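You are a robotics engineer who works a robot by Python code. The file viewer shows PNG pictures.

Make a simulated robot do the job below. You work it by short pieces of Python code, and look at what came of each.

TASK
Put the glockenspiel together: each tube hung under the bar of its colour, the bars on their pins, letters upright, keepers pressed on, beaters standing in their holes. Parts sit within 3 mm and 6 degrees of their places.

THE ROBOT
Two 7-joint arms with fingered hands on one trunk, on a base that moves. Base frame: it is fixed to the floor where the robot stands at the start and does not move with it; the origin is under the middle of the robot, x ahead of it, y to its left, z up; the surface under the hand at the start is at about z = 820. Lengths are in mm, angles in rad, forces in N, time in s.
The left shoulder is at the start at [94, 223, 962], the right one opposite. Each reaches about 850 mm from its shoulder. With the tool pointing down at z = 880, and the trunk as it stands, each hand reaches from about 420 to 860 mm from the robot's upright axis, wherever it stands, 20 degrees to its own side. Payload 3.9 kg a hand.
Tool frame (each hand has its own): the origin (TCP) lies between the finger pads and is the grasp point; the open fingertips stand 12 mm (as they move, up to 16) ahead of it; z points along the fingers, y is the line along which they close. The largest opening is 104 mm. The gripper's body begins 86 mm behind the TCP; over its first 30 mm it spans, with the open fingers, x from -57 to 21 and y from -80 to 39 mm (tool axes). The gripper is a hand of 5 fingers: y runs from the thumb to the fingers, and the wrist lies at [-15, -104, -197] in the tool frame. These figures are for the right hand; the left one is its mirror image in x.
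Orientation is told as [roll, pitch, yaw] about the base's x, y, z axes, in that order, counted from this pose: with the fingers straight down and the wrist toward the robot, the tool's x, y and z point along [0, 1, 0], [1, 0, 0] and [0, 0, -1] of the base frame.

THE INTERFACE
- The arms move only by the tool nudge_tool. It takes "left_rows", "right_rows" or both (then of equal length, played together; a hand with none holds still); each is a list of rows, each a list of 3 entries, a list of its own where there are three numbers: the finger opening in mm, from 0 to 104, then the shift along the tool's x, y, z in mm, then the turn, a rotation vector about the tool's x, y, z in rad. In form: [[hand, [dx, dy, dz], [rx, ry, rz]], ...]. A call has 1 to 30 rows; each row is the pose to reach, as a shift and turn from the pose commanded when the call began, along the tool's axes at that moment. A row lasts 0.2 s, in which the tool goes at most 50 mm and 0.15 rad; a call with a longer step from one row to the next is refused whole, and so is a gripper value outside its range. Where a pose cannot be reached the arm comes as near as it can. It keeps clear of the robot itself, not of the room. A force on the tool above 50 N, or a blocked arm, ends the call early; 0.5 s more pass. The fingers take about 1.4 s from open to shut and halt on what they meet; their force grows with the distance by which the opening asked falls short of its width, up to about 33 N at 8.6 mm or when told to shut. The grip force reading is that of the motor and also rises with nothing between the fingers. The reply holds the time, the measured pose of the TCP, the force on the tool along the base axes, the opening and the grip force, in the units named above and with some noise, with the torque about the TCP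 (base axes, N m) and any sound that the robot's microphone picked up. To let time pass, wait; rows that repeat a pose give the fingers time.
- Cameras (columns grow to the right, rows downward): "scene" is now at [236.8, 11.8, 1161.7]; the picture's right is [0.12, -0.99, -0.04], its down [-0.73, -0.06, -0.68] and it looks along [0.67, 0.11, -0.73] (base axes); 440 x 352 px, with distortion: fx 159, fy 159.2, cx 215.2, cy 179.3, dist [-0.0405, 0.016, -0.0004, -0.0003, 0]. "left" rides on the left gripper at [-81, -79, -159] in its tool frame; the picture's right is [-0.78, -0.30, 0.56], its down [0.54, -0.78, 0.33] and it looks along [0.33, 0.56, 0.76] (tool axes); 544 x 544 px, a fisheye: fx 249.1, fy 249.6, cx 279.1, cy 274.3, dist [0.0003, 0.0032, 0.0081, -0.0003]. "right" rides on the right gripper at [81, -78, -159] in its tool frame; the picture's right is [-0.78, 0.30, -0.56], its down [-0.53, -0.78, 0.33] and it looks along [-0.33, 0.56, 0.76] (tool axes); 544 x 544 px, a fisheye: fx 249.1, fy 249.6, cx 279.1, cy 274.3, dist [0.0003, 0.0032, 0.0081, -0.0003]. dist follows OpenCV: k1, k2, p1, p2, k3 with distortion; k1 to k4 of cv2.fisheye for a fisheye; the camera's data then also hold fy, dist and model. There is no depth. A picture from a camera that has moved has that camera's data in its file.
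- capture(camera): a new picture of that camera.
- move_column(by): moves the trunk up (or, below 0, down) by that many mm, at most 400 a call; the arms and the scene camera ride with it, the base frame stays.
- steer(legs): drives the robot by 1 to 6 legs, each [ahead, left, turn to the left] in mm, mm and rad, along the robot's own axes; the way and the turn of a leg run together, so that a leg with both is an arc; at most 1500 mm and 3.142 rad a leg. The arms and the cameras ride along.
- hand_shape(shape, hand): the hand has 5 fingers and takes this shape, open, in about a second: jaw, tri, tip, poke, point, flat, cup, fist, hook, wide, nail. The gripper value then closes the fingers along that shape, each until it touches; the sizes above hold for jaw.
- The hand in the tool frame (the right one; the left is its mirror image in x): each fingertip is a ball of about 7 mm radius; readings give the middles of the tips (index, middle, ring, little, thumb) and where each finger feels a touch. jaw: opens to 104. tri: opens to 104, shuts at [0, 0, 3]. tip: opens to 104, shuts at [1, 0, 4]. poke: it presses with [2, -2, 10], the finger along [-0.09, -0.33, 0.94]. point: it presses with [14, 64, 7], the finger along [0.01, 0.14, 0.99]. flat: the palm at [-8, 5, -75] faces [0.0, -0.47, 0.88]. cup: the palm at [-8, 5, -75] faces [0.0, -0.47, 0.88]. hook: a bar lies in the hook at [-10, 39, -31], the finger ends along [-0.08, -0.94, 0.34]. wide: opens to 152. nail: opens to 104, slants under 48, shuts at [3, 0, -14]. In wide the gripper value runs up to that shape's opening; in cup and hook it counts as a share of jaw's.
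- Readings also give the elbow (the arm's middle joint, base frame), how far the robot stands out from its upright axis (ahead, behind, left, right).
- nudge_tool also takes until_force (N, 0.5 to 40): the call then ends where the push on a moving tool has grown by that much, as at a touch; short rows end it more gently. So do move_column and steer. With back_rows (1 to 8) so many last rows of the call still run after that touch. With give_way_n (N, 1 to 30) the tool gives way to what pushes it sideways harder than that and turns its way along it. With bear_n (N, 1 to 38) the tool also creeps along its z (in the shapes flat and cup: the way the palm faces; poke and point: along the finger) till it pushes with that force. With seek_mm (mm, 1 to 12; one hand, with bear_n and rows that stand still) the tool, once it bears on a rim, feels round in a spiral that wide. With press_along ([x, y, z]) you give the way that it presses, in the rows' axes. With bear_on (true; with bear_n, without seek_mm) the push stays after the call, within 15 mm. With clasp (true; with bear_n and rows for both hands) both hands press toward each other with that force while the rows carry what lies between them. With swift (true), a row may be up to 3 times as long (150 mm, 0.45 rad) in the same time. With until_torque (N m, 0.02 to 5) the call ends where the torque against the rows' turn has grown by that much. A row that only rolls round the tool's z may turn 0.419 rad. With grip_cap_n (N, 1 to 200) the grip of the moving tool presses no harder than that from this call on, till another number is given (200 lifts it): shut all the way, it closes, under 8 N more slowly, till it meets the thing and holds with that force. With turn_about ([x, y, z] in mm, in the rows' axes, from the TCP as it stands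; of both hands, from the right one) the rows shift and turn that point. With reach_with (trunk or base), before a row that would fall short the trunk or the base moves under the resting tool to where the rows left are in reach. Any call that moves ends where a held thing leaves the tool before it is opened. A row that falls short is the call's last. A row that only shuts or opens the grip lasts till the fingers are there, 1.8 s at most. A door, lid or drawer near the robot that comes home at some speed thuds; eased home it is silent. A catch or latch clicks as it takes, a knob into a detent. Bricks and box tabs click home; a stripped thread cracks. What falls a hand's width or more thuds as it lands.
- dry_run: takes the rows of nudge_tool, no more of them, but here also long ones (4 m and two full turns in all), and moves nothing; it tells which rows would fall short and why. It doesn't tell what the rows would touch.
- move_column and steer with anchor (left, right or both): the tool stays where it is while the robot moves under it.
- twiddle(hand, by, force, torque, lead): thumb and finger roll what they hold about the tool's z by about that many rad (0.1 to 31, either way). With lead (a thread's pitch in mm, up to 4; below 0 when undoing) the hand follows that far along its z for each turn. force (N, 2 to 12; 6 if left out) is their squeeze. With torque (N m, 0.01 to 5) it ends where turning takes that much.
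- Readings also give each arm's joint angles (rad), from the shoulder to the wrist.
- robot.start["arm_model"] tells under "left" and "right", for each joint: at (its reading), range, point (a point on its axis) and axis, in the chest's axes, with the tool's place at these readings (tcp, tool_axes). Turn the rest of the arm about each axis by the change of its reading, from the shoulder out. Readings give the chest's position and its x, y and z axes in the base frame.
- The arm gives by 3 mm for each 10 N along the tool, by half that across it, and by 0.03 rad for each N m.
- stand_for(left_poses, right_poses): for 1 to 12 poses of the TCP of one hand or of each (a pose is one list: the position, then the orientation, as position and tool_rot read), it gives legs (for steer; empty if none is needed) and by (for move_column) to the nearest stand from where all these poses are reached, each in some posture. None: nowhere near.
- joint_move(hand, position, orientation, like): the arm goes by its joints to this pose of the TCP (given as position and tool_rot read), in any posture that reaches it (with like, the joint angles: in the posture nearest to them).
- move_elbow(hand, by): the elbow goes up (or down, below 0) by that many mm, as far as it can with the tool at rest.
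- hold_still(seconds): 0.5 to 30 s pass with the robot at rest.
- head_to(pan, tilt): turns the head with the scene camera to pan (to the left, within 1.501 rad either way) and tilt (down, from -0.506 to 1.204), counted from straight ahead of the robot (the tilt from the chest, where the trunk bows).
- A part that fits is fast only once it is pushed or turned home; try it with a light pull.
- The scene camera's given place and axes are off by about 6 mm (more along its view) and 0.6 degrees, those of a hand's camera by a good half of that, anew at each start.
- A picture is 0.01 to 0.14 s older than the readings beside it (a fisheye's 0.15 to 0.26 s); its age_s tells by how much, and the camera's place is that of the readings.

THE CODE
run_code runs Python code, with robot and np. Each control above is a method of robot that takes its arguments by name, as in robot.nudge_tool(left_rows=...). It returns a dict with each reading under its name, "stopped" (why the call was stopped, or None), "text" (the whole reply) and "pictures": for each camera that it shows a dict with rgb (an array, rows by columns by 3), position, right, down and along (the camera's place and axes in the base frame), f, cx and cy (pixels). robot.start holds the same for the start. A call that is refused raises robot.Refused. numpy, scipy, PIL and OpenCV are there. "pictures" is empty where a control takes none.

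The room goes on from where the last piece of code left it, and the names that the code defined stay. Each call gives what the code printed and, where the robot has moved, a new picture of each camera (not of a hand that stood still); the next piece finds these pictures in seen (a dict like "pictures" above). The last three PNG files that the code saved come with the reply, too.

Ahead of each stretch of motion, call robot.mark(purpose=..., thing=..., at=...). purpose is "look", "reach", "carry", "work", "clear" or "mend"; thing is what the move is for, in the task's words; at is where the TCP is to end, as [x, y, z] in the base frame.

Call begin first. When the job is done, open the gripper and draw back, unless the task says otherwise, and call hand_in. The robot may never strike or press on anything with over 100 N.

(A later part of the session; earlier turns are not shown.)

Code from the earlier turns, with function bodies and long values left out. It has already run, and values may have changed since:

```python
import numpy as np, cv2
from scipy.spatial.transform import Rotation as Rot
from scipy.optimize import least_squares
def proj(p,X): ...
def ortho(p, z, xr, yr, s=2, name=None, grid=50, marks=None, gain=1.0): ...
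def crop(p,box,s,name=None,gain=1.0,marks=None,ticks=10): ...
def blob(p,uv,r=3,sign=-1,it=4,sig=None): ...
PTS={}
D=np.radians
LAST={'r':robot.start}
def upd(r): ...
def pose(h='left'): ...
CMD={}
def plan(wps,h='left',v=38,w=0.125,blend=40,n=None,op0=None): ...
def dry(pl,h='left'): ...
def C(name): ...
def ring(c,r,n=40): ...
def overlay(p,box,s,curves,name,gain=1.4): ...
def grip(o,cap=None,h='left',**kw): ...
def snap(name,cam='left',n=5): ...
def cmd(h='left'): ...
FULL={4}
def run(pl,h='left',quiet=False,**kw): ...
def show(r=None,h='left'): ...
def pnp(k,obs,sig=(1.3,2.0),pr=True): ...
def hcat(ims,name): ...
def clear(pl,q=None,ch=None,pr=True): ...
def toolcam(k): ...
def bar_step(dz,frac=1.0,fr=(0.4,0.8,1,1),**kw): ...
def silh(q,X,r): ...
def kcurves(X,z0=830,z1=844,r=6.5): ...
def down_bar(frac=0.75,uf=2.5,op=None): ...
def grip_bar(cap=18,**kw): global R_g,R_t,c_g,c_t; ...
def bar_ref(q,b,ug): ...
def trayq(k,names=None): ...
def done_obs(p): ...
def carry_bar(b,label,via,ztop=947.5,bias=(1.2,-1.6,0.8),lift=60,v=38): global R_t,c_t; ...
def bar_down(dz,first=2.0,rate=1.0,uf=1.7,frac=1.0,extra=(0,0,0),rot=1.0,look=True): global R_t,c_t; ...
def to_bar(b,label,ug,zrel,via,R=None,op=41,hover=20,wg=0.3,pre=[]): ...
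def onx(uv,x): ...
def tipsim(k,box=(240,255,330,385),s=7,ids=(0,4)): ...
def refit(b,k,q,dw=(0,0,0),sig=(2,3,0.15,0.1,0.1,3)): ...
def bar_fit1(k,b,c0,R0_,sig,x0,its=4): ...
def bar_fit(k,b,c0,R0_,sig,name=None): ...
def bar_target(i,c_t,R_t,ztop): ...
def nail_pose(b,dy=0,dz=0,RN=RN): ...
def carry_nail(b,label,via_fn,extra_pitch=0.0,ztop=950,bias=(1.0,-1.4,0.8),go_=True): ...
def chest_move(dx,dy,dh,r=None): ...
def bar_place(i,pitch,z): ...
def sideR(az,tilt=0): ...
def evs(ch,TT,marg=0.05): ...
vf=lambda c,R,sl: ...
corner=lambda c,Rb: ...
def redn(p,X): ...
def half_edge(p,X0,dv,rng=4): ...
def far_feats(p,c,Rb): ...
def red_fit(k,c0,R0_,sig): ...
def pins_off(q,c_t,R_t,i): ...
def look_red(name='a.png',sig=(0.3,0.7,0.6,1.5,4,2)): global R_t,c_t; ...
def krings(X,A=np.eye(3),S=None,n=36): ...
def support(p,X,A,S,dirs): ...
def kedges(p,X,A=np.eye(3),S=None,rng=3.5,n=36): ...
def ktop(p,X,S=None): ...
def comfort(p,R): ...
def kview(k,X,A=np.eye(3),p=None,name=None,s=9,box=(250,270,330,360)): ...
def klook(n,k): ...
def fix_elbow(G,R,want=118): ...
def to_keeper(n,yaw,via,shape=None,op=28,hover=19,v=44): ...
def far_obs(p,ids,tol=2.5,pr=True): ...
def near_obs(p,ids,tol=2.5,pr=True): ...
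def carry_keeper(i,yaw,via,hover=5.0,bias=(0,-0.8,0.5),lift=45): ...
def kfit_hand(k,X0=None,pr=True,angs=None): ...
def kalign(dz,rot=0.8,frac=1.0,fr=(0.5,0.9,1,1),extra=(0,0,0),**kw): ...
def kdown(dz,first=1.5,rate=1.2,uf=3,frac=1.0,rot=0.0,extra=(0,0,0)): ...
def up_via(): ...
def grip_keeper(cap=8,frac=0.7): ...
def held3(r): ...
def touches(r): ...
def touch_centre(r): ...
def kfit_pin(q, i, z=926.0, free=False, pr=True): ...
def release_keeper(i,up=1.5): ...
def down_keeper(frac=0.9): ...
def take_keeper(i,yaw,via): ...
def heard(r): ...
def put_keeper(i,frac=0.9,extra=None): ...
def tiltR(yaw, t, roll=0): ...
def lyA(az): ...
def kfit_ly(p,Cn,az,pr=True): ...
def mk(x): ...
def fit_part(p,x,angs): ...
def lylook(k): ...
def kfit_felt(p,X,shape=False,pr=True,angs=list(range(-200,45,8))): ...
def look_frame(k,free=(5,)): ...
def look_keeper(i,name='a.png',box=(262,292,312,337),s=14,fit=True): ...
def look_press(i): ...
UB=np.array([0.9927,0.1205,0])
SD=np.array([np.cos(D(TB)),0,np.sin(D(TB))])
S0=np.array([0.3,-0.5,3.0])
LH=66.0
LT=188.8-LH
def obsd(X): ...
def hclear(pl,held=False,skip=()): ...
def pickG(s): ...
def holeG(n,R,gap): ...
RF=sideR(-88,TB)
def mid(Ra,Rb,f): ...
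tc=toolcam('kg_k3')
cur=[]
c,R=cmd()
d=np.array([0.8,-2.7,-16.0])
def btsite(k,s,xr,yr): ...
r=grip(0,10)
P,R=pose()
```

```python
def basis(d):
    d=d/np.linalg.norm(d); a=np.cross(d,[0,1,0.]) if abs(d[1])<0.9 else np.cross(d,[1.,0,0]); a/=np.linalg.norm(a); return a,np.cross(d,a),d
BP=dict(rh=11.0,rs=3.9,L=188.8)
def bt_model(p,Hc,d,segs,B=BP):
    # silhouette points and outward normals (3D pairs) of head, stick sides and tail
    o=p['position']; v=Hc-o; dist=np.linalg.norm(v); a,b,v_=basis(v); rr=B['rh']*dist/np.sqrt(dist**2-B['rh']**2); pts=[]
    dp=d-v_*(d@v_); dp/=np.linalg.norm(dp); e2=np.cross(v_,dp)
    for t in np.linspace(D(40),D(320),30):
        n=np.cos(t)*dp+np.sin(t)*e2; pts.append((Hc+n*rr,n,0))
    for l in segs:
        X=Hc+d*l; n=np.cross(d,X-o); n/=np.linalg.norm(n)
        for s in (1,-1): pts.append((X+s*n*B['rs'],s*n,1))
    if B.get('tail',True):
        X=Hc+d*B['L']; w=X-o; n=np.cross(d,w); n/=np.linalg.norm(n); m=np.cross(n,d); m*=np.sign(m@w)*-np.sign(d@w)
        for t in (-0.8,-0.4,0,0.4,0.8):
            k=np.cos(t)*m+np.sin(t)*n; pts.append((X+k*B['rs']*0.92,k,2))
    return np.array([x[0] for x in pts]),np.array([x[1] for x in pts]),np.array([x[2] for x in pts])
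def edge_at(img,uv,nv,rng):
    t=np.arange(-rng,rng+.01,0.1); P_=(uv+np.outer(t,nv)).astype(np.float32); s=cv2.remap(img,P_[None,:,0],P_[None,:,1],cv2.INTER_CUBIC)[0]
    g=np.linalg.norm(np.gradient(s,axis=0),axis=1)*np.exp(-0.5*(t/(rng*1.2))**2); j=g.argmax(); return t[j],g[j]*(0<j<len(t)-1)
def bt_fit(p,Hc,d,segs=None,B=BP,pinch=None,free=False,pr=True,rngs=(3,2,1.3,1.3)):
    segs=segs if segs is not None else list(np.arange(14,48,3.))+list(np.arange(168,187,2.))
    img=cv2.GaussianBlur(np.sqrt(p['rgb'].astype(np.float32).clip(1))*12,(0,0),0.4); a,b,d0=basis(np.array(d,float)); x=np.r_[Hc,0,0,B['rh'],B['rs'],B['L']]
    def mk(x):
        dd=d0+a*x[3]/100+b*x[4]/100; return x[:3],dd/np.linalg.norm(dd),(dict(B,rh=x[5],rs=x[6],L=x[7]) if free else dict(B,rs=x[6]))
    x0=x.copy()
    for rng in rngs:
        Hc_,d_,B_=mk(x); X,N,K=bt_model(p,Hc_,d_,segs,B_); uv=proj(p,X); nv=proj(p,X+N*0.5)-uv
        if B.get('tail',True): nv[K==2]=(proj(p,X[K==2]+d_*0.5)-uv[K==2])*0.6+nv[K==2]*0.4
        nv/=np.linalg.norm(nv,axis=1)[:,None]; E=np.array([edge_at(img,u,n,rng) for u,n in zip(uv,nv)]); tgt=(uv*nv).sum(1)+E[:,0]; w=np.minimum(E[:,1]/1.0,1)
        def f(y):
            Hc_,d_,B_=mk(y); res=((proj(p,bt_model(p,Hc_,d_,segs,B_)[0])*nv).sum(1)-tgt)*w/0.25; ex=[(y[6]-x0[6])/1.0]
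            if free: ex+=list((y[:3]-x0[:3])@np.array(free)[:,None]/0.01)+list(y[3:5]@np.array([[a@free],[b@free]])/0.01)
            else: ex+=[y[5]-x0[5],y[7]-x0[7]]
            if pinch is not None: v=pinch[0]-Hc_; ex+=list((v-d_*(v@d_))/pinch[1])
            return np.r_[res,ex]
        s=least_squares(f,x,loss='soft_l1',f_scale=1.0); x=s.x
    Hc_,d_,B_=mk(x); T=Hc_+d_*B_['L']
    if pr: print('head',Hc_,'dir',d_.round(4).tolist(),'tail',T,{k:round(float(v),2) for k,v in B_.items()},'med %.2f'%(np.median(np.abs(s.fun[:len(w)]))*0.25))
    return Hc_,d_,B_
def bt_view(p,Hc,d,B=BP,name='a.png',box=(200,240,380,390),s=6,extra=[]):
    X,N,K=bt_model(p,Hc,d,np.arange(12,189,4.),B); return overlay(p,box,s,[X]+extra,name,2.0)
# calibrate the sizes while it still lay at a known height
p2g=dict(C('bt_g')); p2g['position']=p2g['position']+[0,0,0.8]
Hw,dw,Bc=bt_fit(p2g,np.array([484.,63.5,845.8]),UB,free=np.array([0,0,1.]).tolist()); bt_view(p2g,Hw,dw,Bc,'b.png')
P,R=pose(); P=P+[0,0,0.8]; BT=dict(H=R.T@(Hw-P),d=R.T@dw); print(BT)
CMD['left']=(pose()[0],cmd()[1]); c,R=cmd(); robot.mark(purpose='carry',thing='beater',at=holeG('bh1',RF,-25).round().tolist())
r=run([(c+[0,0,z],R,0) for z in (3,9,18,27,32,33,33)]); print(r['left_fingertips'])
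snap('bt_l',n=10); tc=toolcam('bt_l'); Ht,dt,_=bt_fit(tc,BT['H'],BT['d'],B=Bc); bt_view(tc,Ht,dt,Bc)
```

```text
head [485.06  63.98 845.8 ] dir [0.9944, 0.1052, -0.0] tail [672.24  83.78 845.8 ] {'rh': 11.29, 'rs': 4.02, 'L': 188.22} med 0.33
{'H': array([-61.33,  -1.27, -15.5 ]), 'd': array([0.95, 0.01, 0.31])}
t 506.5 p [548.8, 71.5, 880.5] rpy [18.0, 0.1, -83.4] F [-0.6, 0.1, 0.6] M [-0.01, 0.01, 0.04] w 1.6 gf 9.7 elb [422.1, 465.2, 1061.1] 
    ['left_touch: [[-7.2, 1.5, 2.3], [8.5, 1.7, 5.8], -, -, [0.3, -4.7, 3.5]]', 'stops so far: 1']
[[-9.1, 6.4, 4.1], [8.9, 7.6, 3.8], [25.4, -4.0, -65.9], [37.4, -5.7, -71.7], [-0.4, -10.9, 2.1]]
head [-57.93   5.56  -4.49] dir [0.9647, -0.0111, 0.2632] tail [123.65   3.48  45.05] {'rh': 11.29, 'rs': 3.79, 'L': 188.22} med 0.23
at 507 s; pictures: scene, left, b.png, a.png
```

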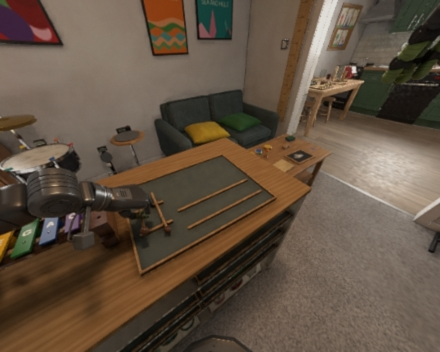

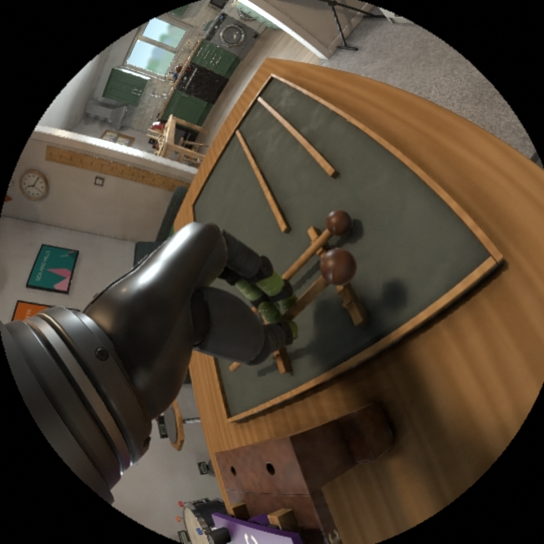

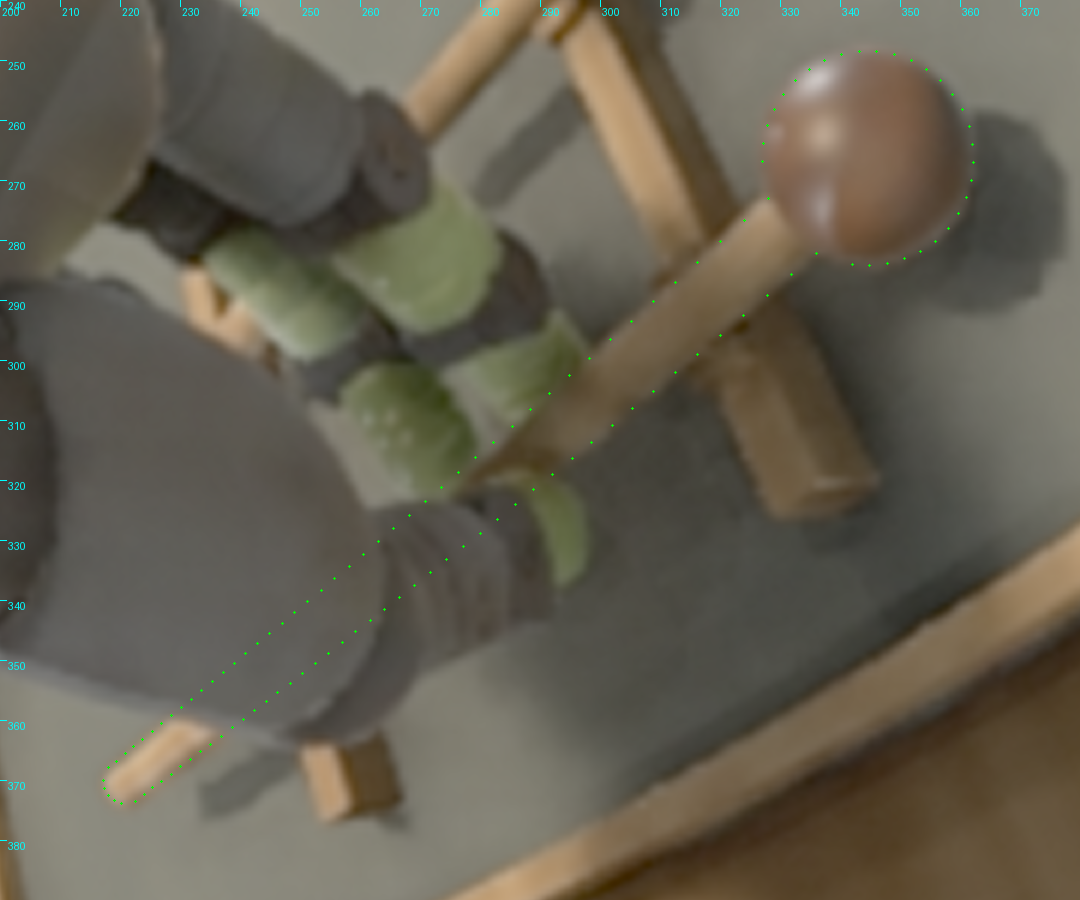

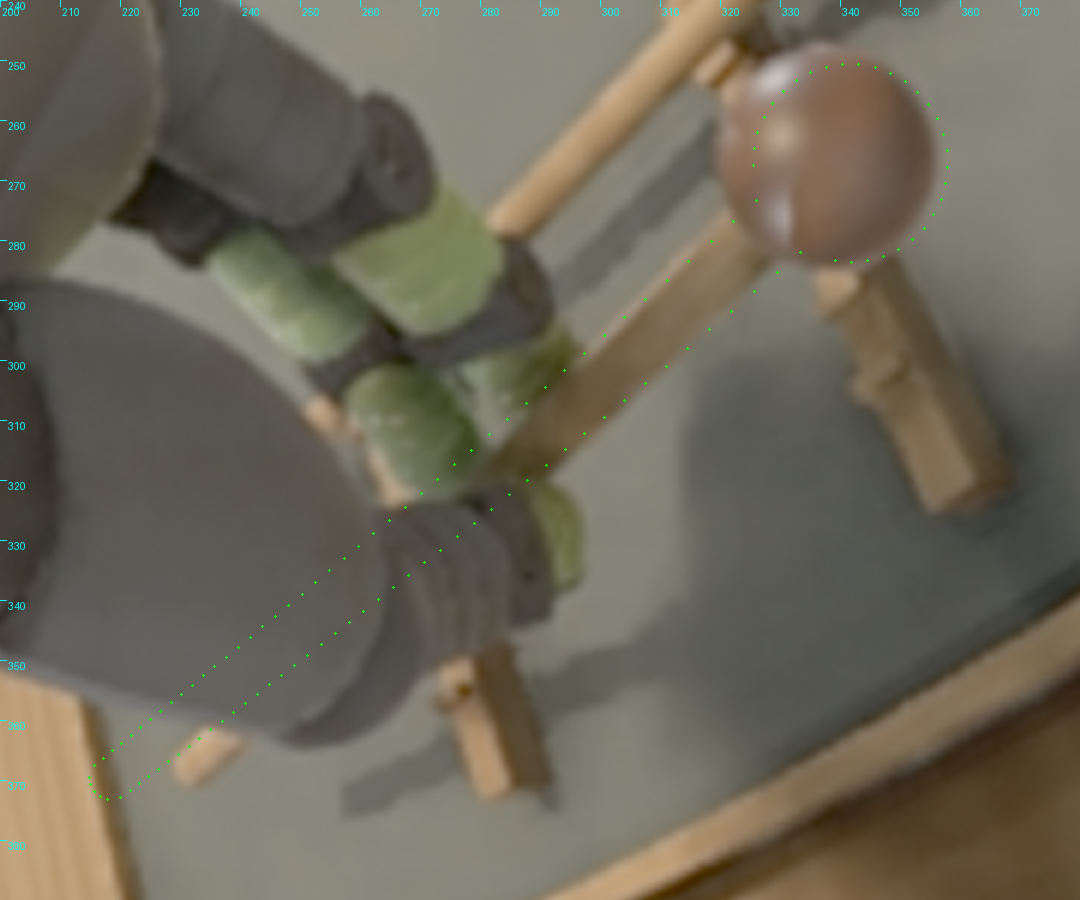

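```python
def bt_init(tc,uh,ut,pin_=np.array([0.5,-1.4,4.0]),B=None):
    B=B or Bc
    def f(x):
        Hc=x[:3]; d=x[3:]/np.linalg.norm(x[3:]); v=pin_-Hc
        return np.r_[proj(tc,Hc)-uh,proj(tc,Hc+d*B['L'])-ut,(v-d*(v@d))/1.0,np.linalg.norm(x[3:])-1]
    x=least_squares(f,np.r_[BT['H'],BT['d']]).x; return x[:3],x[3:]/np.linalg.norm(x[3:])
tc=toolcam('bt_l'); H0,d0=bt_init(tc,(337.7,265.5),(231.5,368)); print(H0,d0,np.degrees(np.arcsin(d0[1:])))
SEG=list(np.arange(16,50,3.))+list(np.arange(176,187,2.))
Ht,dt,_=bt_fit(tc,H0,d0,SEG,B=Bc,pinch=(np.array([0.5,-1.4,4.0]),0.7),rngs=(1.5,1.3,1.3)); bt_view(tc,Ht,dt,Bc); print(np.degrees(np.arcsin(dt[1:])))
v=np.array([0.5,-1.4,4.0])-Ht; print('closest',Ht+dt*(v@dt),v@dt)
Ht2,dt2,_=bt_fit(tc,H0,d0,SEG,B=Bc,rngs=(1.5,1.3,1.3)); print(np.degrees(np.arcsin(dt2[1:])))
v=np.array([0.5,-1.4,4.0])-BT['H']; print('closest before',BT['H']+BT['d']*(v@BT['d']),v@BT['d'])
```

```text
[-58.9   -2.99 -24.09] [0.91 0.03 0.42] [ 1.71 25.08]
head [-58.36  -3.12 -23.87] dir [0.905, 0.0329, 0.4241] tail [111.98   3.07  55.97] {'rh': 11.29, 'rs': 3.86, 'L': 188.22} med 0.36
[ 1.88 25.1 ]
closest [ 0.6  -0.98  3.76] 65.14233779773231
head [-58.35  -3.01 -23.64] dir [0.9053, 0.0326, 0.4235] tail [112.05   3.12  56.08] {'rh': 11.29, 'rs': 3.77, 'L': 188.22} med 0.28
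[ 1.87 25.06]
closest before [ 0.32 -0.6   4.52] 64.82092994386771
at 507 s; pictures: a.png
```

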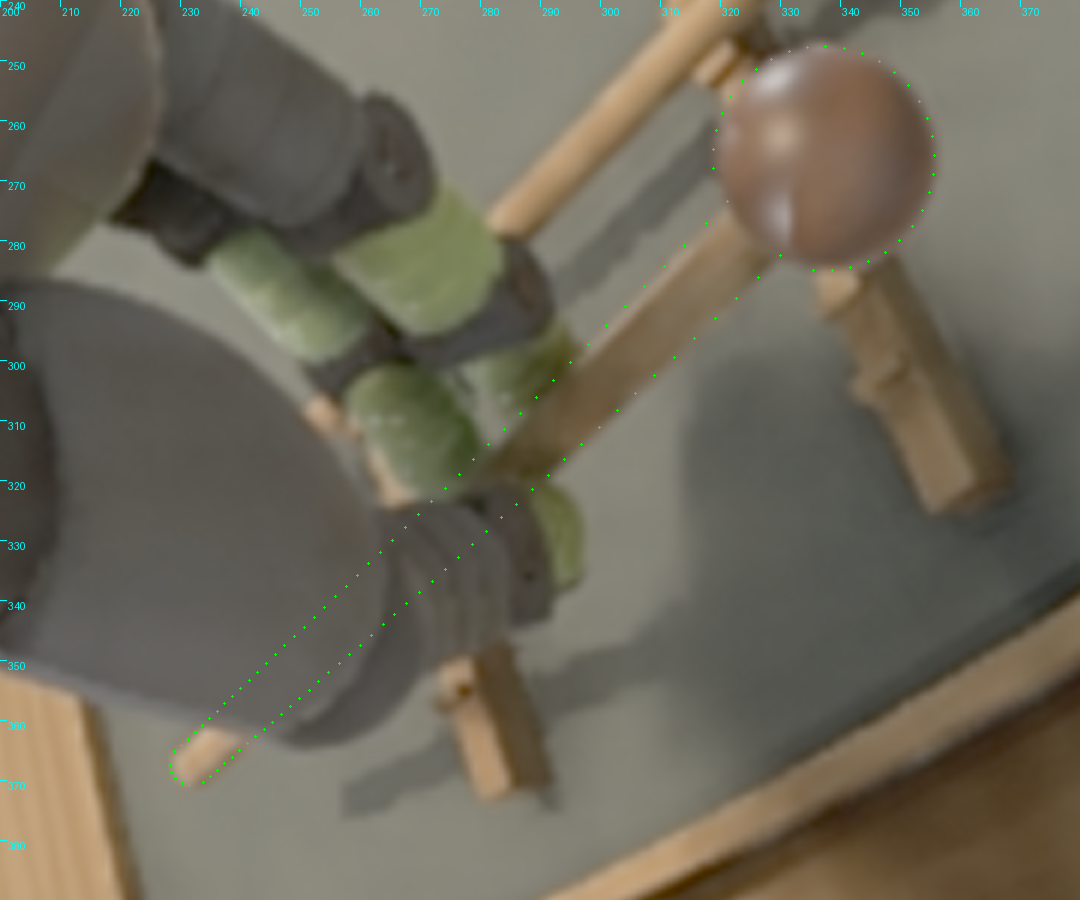

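```python
keep=CMD['left']; r=upd(robot.hold_still(seconds=1.0)); show(r); print(r['left_fingertips']); CMD['left']=keep
snap('bt_l2',n=10); tc=toolcam('bt_l2'); Ht2,dt2,_=bt_fit(tc,Ht,dt,SEG,B=Bc,pinch=(np.array([0.5,-1.0,4.0]),0.7),rngs=(2,1.3,1.3)); bt_view(tc,Ht2,dt2,Bc); print(np.degrees(np.arcsin(dt2[1:])))
```

```text
t 507.5 p [548.8, 71.5, 880.2] rpy [17.9, 0.1, -83.3] F [0.4, 0.5, 0.1] M [-0.04, -0.03, -0.02] w 1.6 gf 10.0 elb [422.1, 465.2, 1061.1] 
    ['left_mean force: [-0.25, -0.36, -0.05]', 'left_touch: [[-8.0, 1.0, 2.2], [8.0, 2.0, 5.4], -, -, [-0.2, -4.5, 3.9]]', 'stops so far: 1']
[[-9.1, 6.4, 4.1], [8.9, 7.6, 3.8], [25.4, -4.0, -65.9], [37.4, -5.7, -71.7], [-0.4, -10.9, 2.1]]
head [-58.26  -2.79 -22.59] dir [0.9074, 0.0321, 0.4191] tail [112.52   3.25  56.3 ] {'rh': 11.29, 'rs': 3.43, 'L': 188.22} med 0.39
[ 1.84 24.78]
at 508 s; pictures: scene, a.png
```

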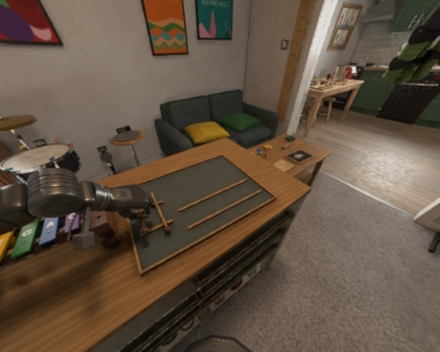

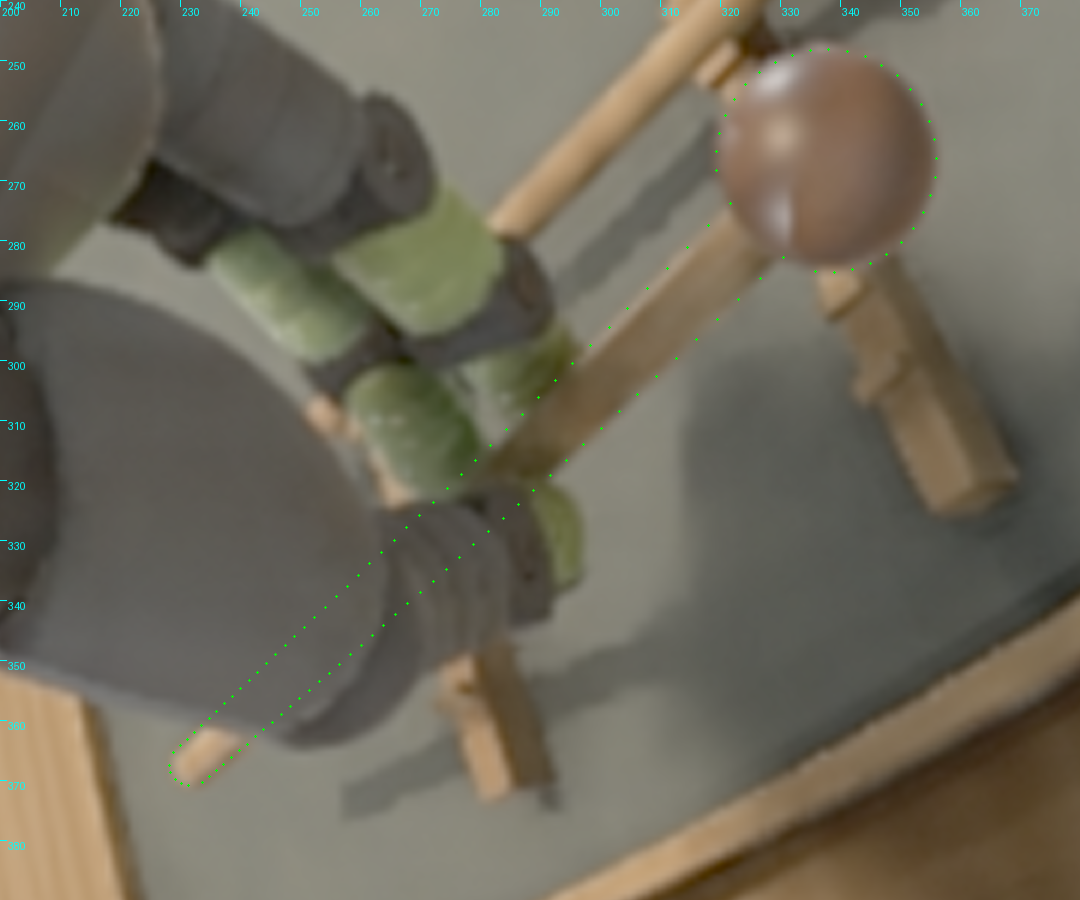

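```python
BT=dict(H=Ht,d=dt); 
def setBT():
    global SD,S0,LH,LT
    SD=BT['d']; LH=float((np.array([0.5,-1,4.])-BT['H'])@SD); S0=BT['H']+SD*LH; LT=Bc['L']-LH
def upright(R):
    w=R@BT['d']; ax=np.cross(w,[0,0,-1.]); return Rot.from_rotvec(ax/np.linalg.norm(ax)*np.arcsin(np.linalg.norm(ax))).as_matrix()@R
setBT(); RF=upright(sideR(-88,25)); print(RF@SD,LT)
c,R=cmd(); F=holeG('bh1',RF,9)
pl2=plan([(c+[8,0,38],mid(R,RF,0.08),0),(c+[28,15,118],mid(R,RF,0.42),0),(F+[-8,-30,22],mid(R,RF,0.9),0),(F+[0,0,9],RF,0),(F,RF,0)],blend=25,v=40,w=0.12)+[(F,RF,0)]*3
o=hclear(pl2,held=True); print(len(pl2),o[-1][0].round(2),o[-1][3][3].round()); hclear(pl2+[(F-[0,0,45],RF,0)])
print([tuple((p+R_@(S0+SD*LT)).round().astype(int).tolist()) for p,R_,o_ in pl2])
cl,e,_=clear(pl2+[(F-[0,0,45],RF,0)]); d=dry(pl2+[(F-[0,0,45],RF,0)])
```

```text
[-0. -0. -1.] 123.06660965495271
{'bars': (70, 'arm1.0', 0), 'keep': (67, 'h12', 18), 'blk': (47, 'h15', 0), 'tray': (41, 'h0', 0), 'bars*': (32, 'tail', 18), 'keep*': (44, 'tail', 21), 'blk*': (5, 'tail', 18), 'tray*': (28, 'tail', 0)} margin 0.25 ikerr 0.0 max dq 0.10
22 [ 2.14  1.91 -1.63  2.03  1.83 -0.73  1.09] [ 292.  538. 1009.]
{'bars': (38, 'h12', 22), 'keep': (29, 'h12', 22), 'blk': (47, 'h15', 0), 'tray': (41, 'h0', 0)} margin 0.25 ikerr 0.0 max dq 0.13
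[(673, 85, 871), (675, 91, 887), (675, 99, 894), (674, 107, 899), (672, 113, 904), (669, 119, 908), (666, 124, 913), (662, 131, 916), (659, 137, 918), (656, 145, 918), (653, 152, 919), (650, 158, 921), (647, 163, 923), (644, 167, 926), (641, 170, 930), (638, 172, 933), (635, 179, 930), (633, 187, 924), (632, 188, 914), (632, 188, 914), (632, 188, 914), (632, 188, 914)]
elbow clearance (127, array([ 280.,  541., 1005.]), array([633., 192., 994.])) min z 1005 ik err 0.0 end q [2.11, 1.95, -1.75, 2.05, 1.83, -0.61, 1.01] [ 280.  541. 1005.]
dry: every row is in reach
left fingertips at the last pose, as now bent (base frame): [[640.0, 184.0, 1000.0], [640.0, 192.0, 984.0], [627.0, 262.0, 999.0], [625.0, 271.0, 991.0], [623.0, 188.0, 993.0]]
at 508 s; pictures: scene
```

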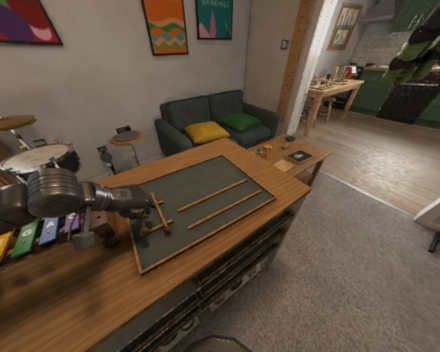

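```python
r=run(pl2); print(r['left_fingertips'])
def bt_look(n,k='bo'):
    snap(k,n=12); tc=toolcam(k); p=C(k)
    Hn,dn,_=bt_fit(tc,BT['H'],BT['d'],SEG,B=Bc,pinch=(np.array([0.5,-1.0,4.0]),0.7),rngs=(3,2,1.3,1.3)); print('angles',np.degrees(np.arcsin(dn[1:])))
    P,R=pose(); T=P+R@(Hn+dn*Bc['L']); print('tail by reading',T,'hole-tail',PTS[n]-T,'lean',np.degrees(-(R@dn)[:2]))
    bt_view(p,P+R@Hn,R@dn,Bc,'a.png',box=(190,240,380,420),s=5.5,extra=[ring(PTS['bh1'],4.65,16),ring(PTS['bh2'],4.65,16)])
    snap(k+'s','scene',n=24); ps=C(k+'s'); u=proj(ps,PTS[n]+[0,0,50]).round().astype(int)
    overlay(ps,(u[0]-40,u[1]-50,u[0]+40,u[1]+40),10,[np.linspace(P+R@Hn,T,12),np.array([PTS['bh1'],PTS['bh2']])],'b.png',1.8)
    return Hn,dn
Hn,dn=bt_look('bh1')
```

```text
t 512.9 p [631.3, 189.7, 1039.2] rpy [-64.5, 1.9, 1.9] F [-0.4, 0.4, 0.0] M [0.01, 0.0, 0.01] w 2.2 gf 9.6 elb [294.2, 532.9, 1004.6] 
    ['left_mean force: [0.11, 0.01, 0.06]', 'left_touch: [[-6.9, 2.3, 1.4], [8.4, 2.1, 5.8], -, -, [0.1, -5.4, 4.0]]', 'stops so far: 1']
[[-8.0, 6.2, 4.0], [9.1, 6.1, 3.4], [25.4, -4.0, -65.9], [37.4, -5.7, -71.7], [1.3, -11.5, 3.1]]
head [-57.03  -3.14 -25.57] dir [0.8903, 0.0247, 0.4547] tail [110.54   1.51  60.02] {'rh': 11.29, 'rs': 3.6, 'L': 188.22} med 0.25
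angles [ 1.42 27.05]
tail by reading [628.88 183.   913.61] hole-tail [ 3.38  5.42 -8.86] lean [0.42 1.58]
at 513 s; pictures: scene, left, a.png, b.png
```

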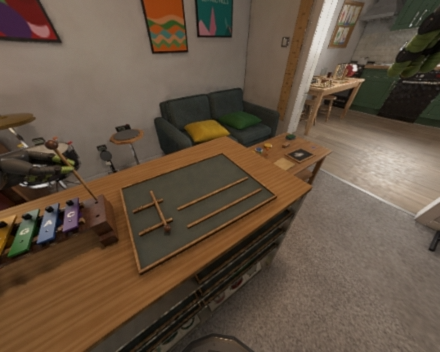

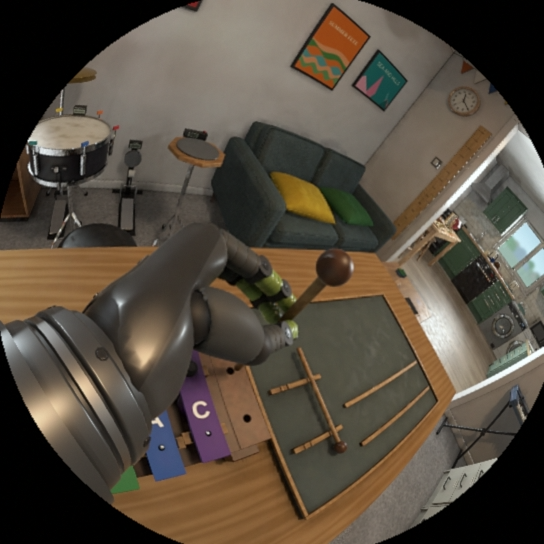

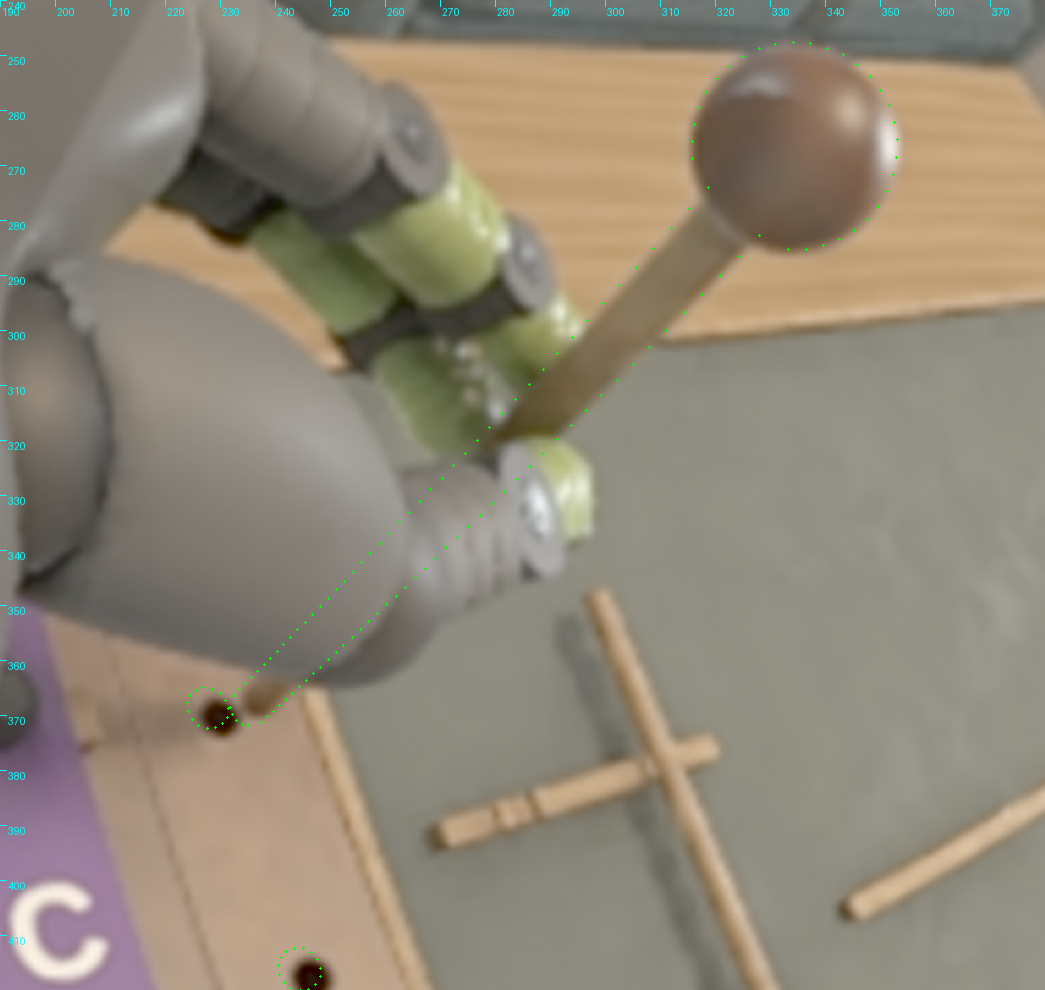

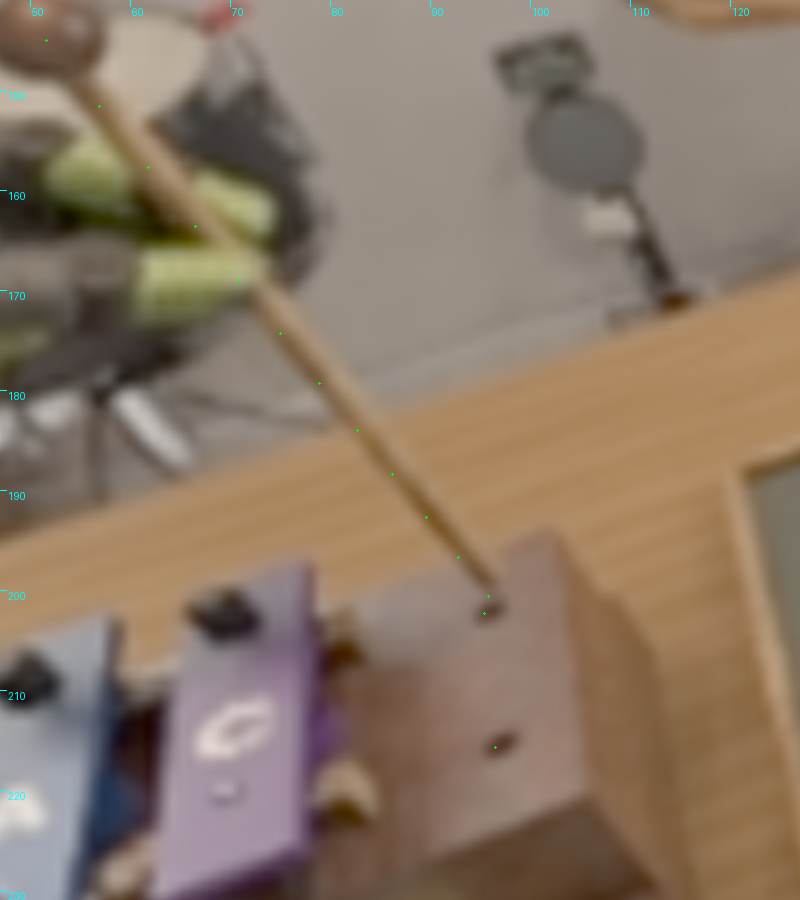

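```python
def bt_frame(k):
    p=C(k); ob=[]
    for n in ['bh1','bh2']:
        if n in FULL or n in HIDE: continue
        uv=proj(p,PTS[n]); u2=blob(p,uv,6.0,it=10); u2=blob(p,u2,5.0,it=6)
        if np.linalg.norm(u2-uv)<5: ob.append((PTS[n],u2,0.2))
    q=pnp(k,ob+near_obs(p,[3,4,5],4,False),sig=(1.5,3.0),pr=False); return pnp(k,ob+near_obs(q,[3,4,5],1.6,True),sig=(1.5,3.0))
FULL=set(); HIDE=set(); q=bt_frame('bo'); tc=toolcam('bo')
H0,d0=bt_init(tc,proj(tc,Hn),(236.9,367.0),pin_=np.array([0.6,-1.0,3.9])); print(H0,d0)
SEG2=list(np.arange(16,50,3.))+list(np.arange(180,187.5,1.))
Hn,dn,Bn=bt_fit(tc,H0,d0,SEG2,B=dict(Bc,rs=3.9),pinch=(np.array([0.6,-1.0,3.9]),0.7),rngs=(1.2,1.0,1.0))
def tailrep(q,Hn,dn,n):
    T=q['P']+q['R']@(Hn+dn*Bc['L']); ray_=T-q['position']; ray_/=np.linalg.norm(ray_); print('tail',T,'hole-tail',PTS[n]-T,'lean',np.degrees(-(q['R']@dn)[:2]),'ray',ray_); return T
T=tailrep(q,Hn,dn,'bh1')
def tailview(q,Hn,dn,n,name='a.png'):
    dw=q['R']@dn; T=q['P']+q['R']@(Hn+dn*Bc['L']); a,b,_=basis(dw); an=np.linspace(0,6.28,16); u=proj(q,T).round().astype(int); box=(u[0]-18,u[1]-14,u[0]+12,u[1]+16)
    X,N,K=bt_model(q,q['P']+q['R']@Hn,dw,np.arange(170,188,2.),dict(Bc,rs=4,tail=False))
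    hcat([overlay(q,box,22,[X[K==1],T+4*(np.outer(np.cos(an),a)+np.outer(np.sin(an),b)),ring(PTS[n],4.65,16)],name,1.6),crop(q,box,22,None,1.6)],name)
tailview(q,Hn,dn,'bh1')
ps=C('bos'); crop(ps,(80,180,110,222),24,'b.png',1.4); print(ps['position'],proj(ps,PTS['bh1']),proj(ps,PTS['bh2']))
```

```text
n4 [ 0.2 -0.2] ; n5 [0.1 0.1] ; pnp bo 4 rms 0.10 true-read [2.11 2.09 0.25]
[-57.22  -3.79 -26.82] [0.88 0.04 0.47]
head [-57.15  -3.62 -26.27] dir [0.8827, 0.0352, 0.4687] tail [108.98   2.99  61.95] {'rh': 11.29, 'rs': 3.63, 'L': 188.22} med 0.16
tail [632.78 182.85 914.38] hole-tail [-0.52  5.56 -9.62] lean [-0.3   2.42] ray [ 0.26 -0.38 -0.89]
[ 184.16  -16.32 1265.2 ] [ 95.49 202.39] [ 96.56 215.75]
at 513 s; pictures: a.png, b.png
```

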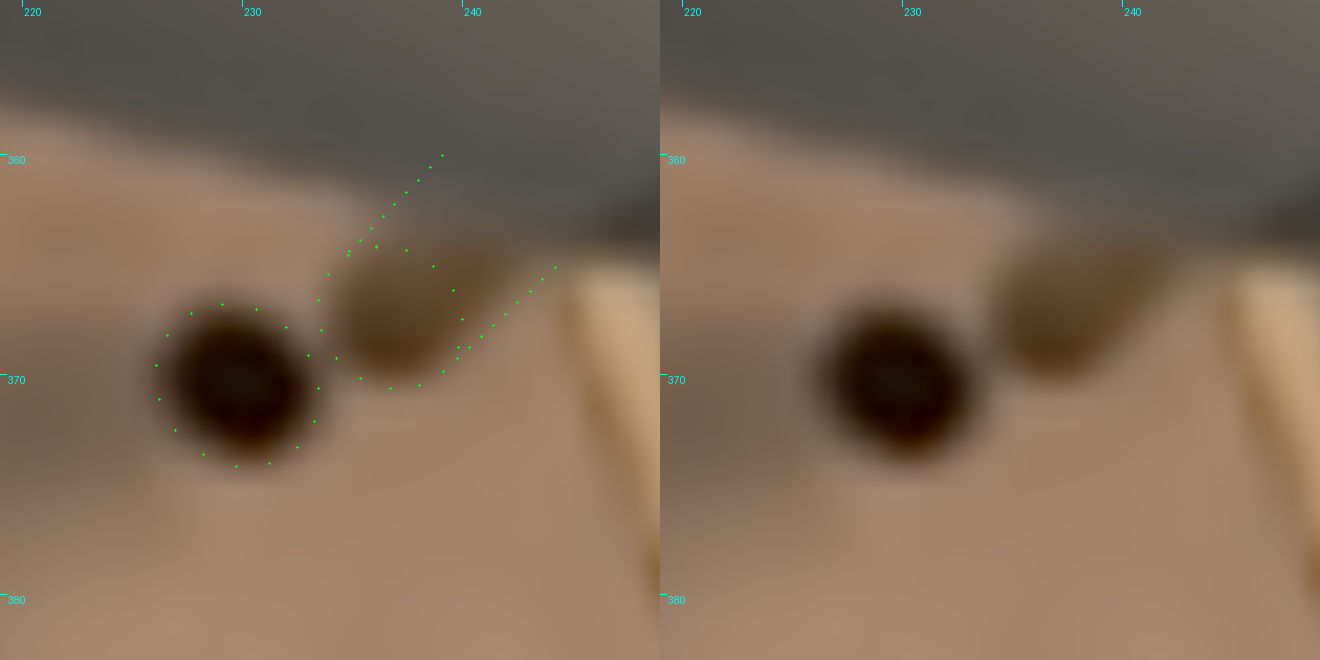

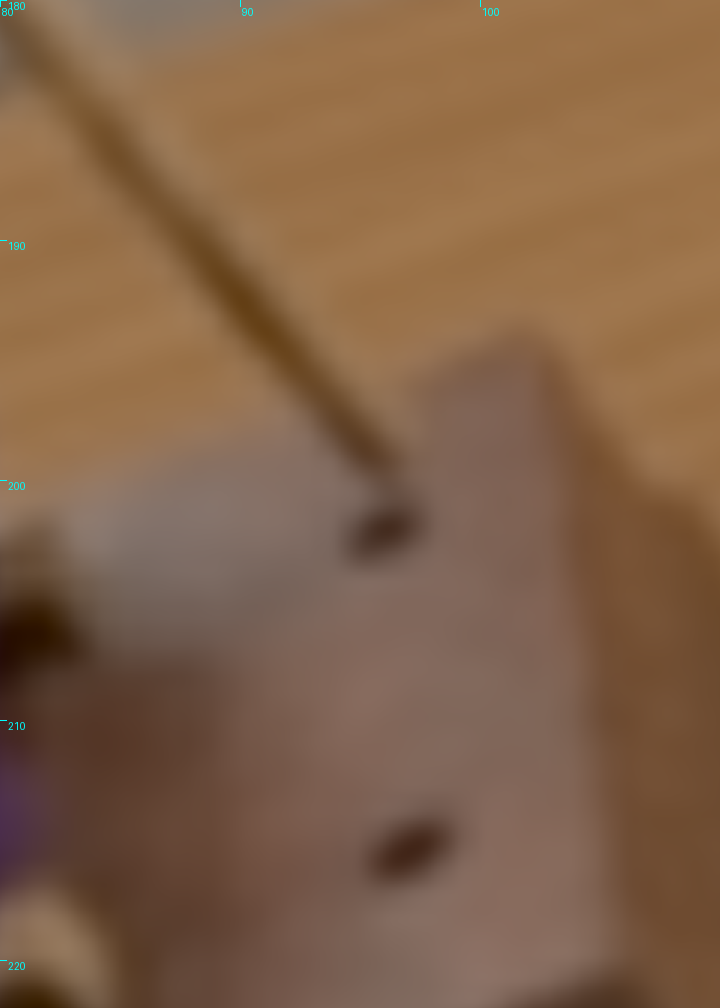

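```python
def bt_align(q,Hn,dn,n,gap,frac=1.0,rot=1.0,fr=(0.35,0.75,0.97,1,1,1),extra=(0,0,0),**kw):
    c,R=cmd(); dw=q['R']@dn; arm=q['R']@(Hn+dn*Bc['L']); T=q['P']+arm; rv=np.cross(dw,[0,0,-1.])*rot; dR=Rot.from_rotvec(rv).as_matrix()
    d=(PTS[n]+[0,0,gap]-T)*[frac,frac,1]+arm-dR@arm+extra
    return run([(c+d*f,Rot.from_rotvec(rv*f).as_matrix()@R,0) for f in fr],**kw)
def bt_meas(n,k='bo'):
    snap(k,n=12); tc=toolcam(k); q=bt_frame(k)
    Hn,dn,Bn=bt_fit(tc,BT['H'],BT['d'],SEG2,B=dict(Bc,rs=3.7),pinch=(np.array([0.6,-1.0,3.9]),0.7),rngs=(1.5,1.0,1.0))
    T=tailrep(q,Hn,dn,n); tailview(q,Hn,dn,n); print('true-cmd',q['P']-cmd()[0]); return q,Hn,dn
BT=dict(H=Hn,d=dn); setBT()
r=bt_align(q,Hn,dn,'bh1',4.0,until_force=1.5)
q,Hn,dn=bt_meas('bh1')
```

```text
t 514.6 p [633.8, 191.0, 1033.3] rpy [-62.3, 2.1, 2.0] F [0.5, -0.1, 0.4] M [0.0, 0.0, -0.02] w 0.0 gf 10.0 elb [296.0, 533.3, 1006.2] 
    ['left_mean force: [0.16, -0.09, -0.22]', 'stops so far: 1']
n4 [ 0.  -0.1] ; n5 [-0.1  0. ] ; pnp bo 4 rms 0.06 true-read [0.55 0.7  0.23]
head [-57.08  -3.49 -26.47] dir [0.8889, 0.0251, 0.4574] tail [110.23   1.24  59.63] {'rh': 11.29, 'rs': 3.91, 'L': 188.22} med 0.17
tail [631.08 190.02 908.26] hole-tail [ 1.17 -1.6  -3.5 ] lean [ 0.66 -0.44] ray [ 0.25 -0.34 -0.91]
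true-cmd [ 1.02 -0.18 -0.04]
at 515 s; pictures: scene, left, a.png
```

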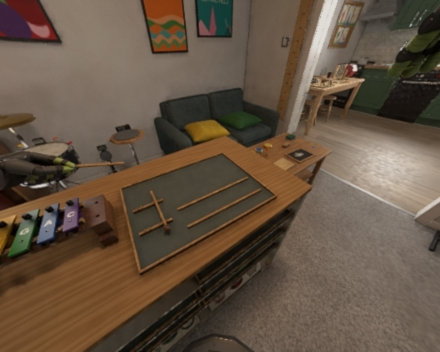

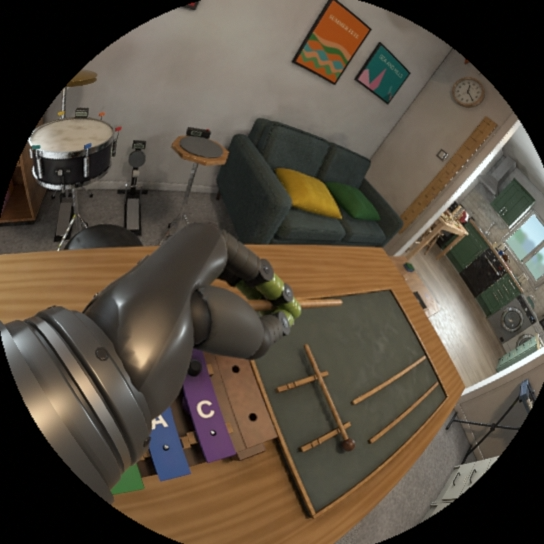

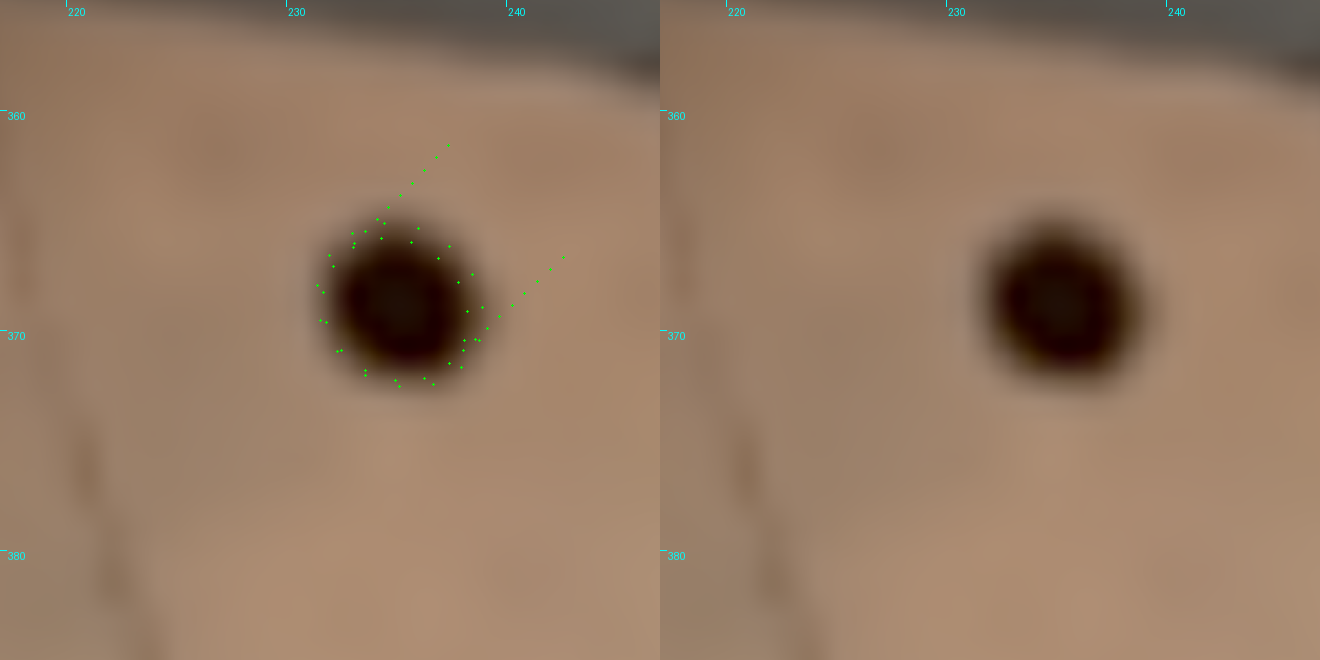

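```python
print(LAST['r']['text'])
snap('sw',n=8); snap('sws','scene',n=16)
crop(C('sw'),(190,230,360,380),6,'a.png',2.0); crop(C('sws'),(0,130,130,215),9,'b.png',1.8); crop(C('bo'),(190,230,360,380),6,'c.png',2.0)
```

```text
clock: 514.6
left_position: [633.8, 191.0, 1033.3]
left_tool_rot: [-1.088, 0.037, 0.035]
left_force: [0.5, -0.1, 0.4]
left_mean force: [0.16, -0.09, -0.22]
left_moment: [0.0, 0.0, -0.02]
left_grip_width: 0.0
left_grip_force: 10.0
left_shape: tri
left_fingertips: [[-8.4, 1.6, 3.4], [8.7, 2.3, 2.6], [25.4, -4.0, -65.9], [37.4, -5.7, -71.7], [-1.1, -1.5, -0.1]]
left_joint angles: [2.145, 1.899, -1.593, 2.039, 1.798, -0.785, 1.112]
left_elbow: [296.0, 533.3, 1006.2]
right_position: [253.9, -305.3, 1241.5]
right_tool_rot: [0.0, 0.004, -0.553]
right_force: [1.1, -0.4, 0.2]
right_mean force: [0.18, 0.14, 0.23]
right_moment: [0.02, 0.01, 0.01]
right_grip_width: 103.7
right_grip_force: 0.0
right_shape: jaw
right_fingertips: [[6.2, 58.2, 3.2], [-10.9, 59.5, 4.3], [-27.9, 58.9, -0.2], [-42.8, 56.6, -18.5], [-0.1, -59.4, 2.1]]
right_joint angles: [2.571, 0.74, -1.222, 1.655, -1.384, 2.021, -2.161]
right_elbow: [-0.8, -419.1, 1231.0]
left joints allow a turn about the tool's z of: [1.396, -2.443]
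trunk travel left (down, up): [-166.0, 225.0]
robot x, y, heading: [29.3, 62.7, -0.552]
stands out: [475.0, 428.0, 595.0, 505.0]
chest position: [49.1, 55.5, 1047.7]
chest axes: [[0.8362, -0.5178, -0.1805], [0.5263, 0.8503, -0.0011], [0.154, -0.0941, 0.9836]]
head pan, tilt: [0.129, 0.524]
stops so far: 1
at 515 s; pictures: a.png, b.png, c.png
```

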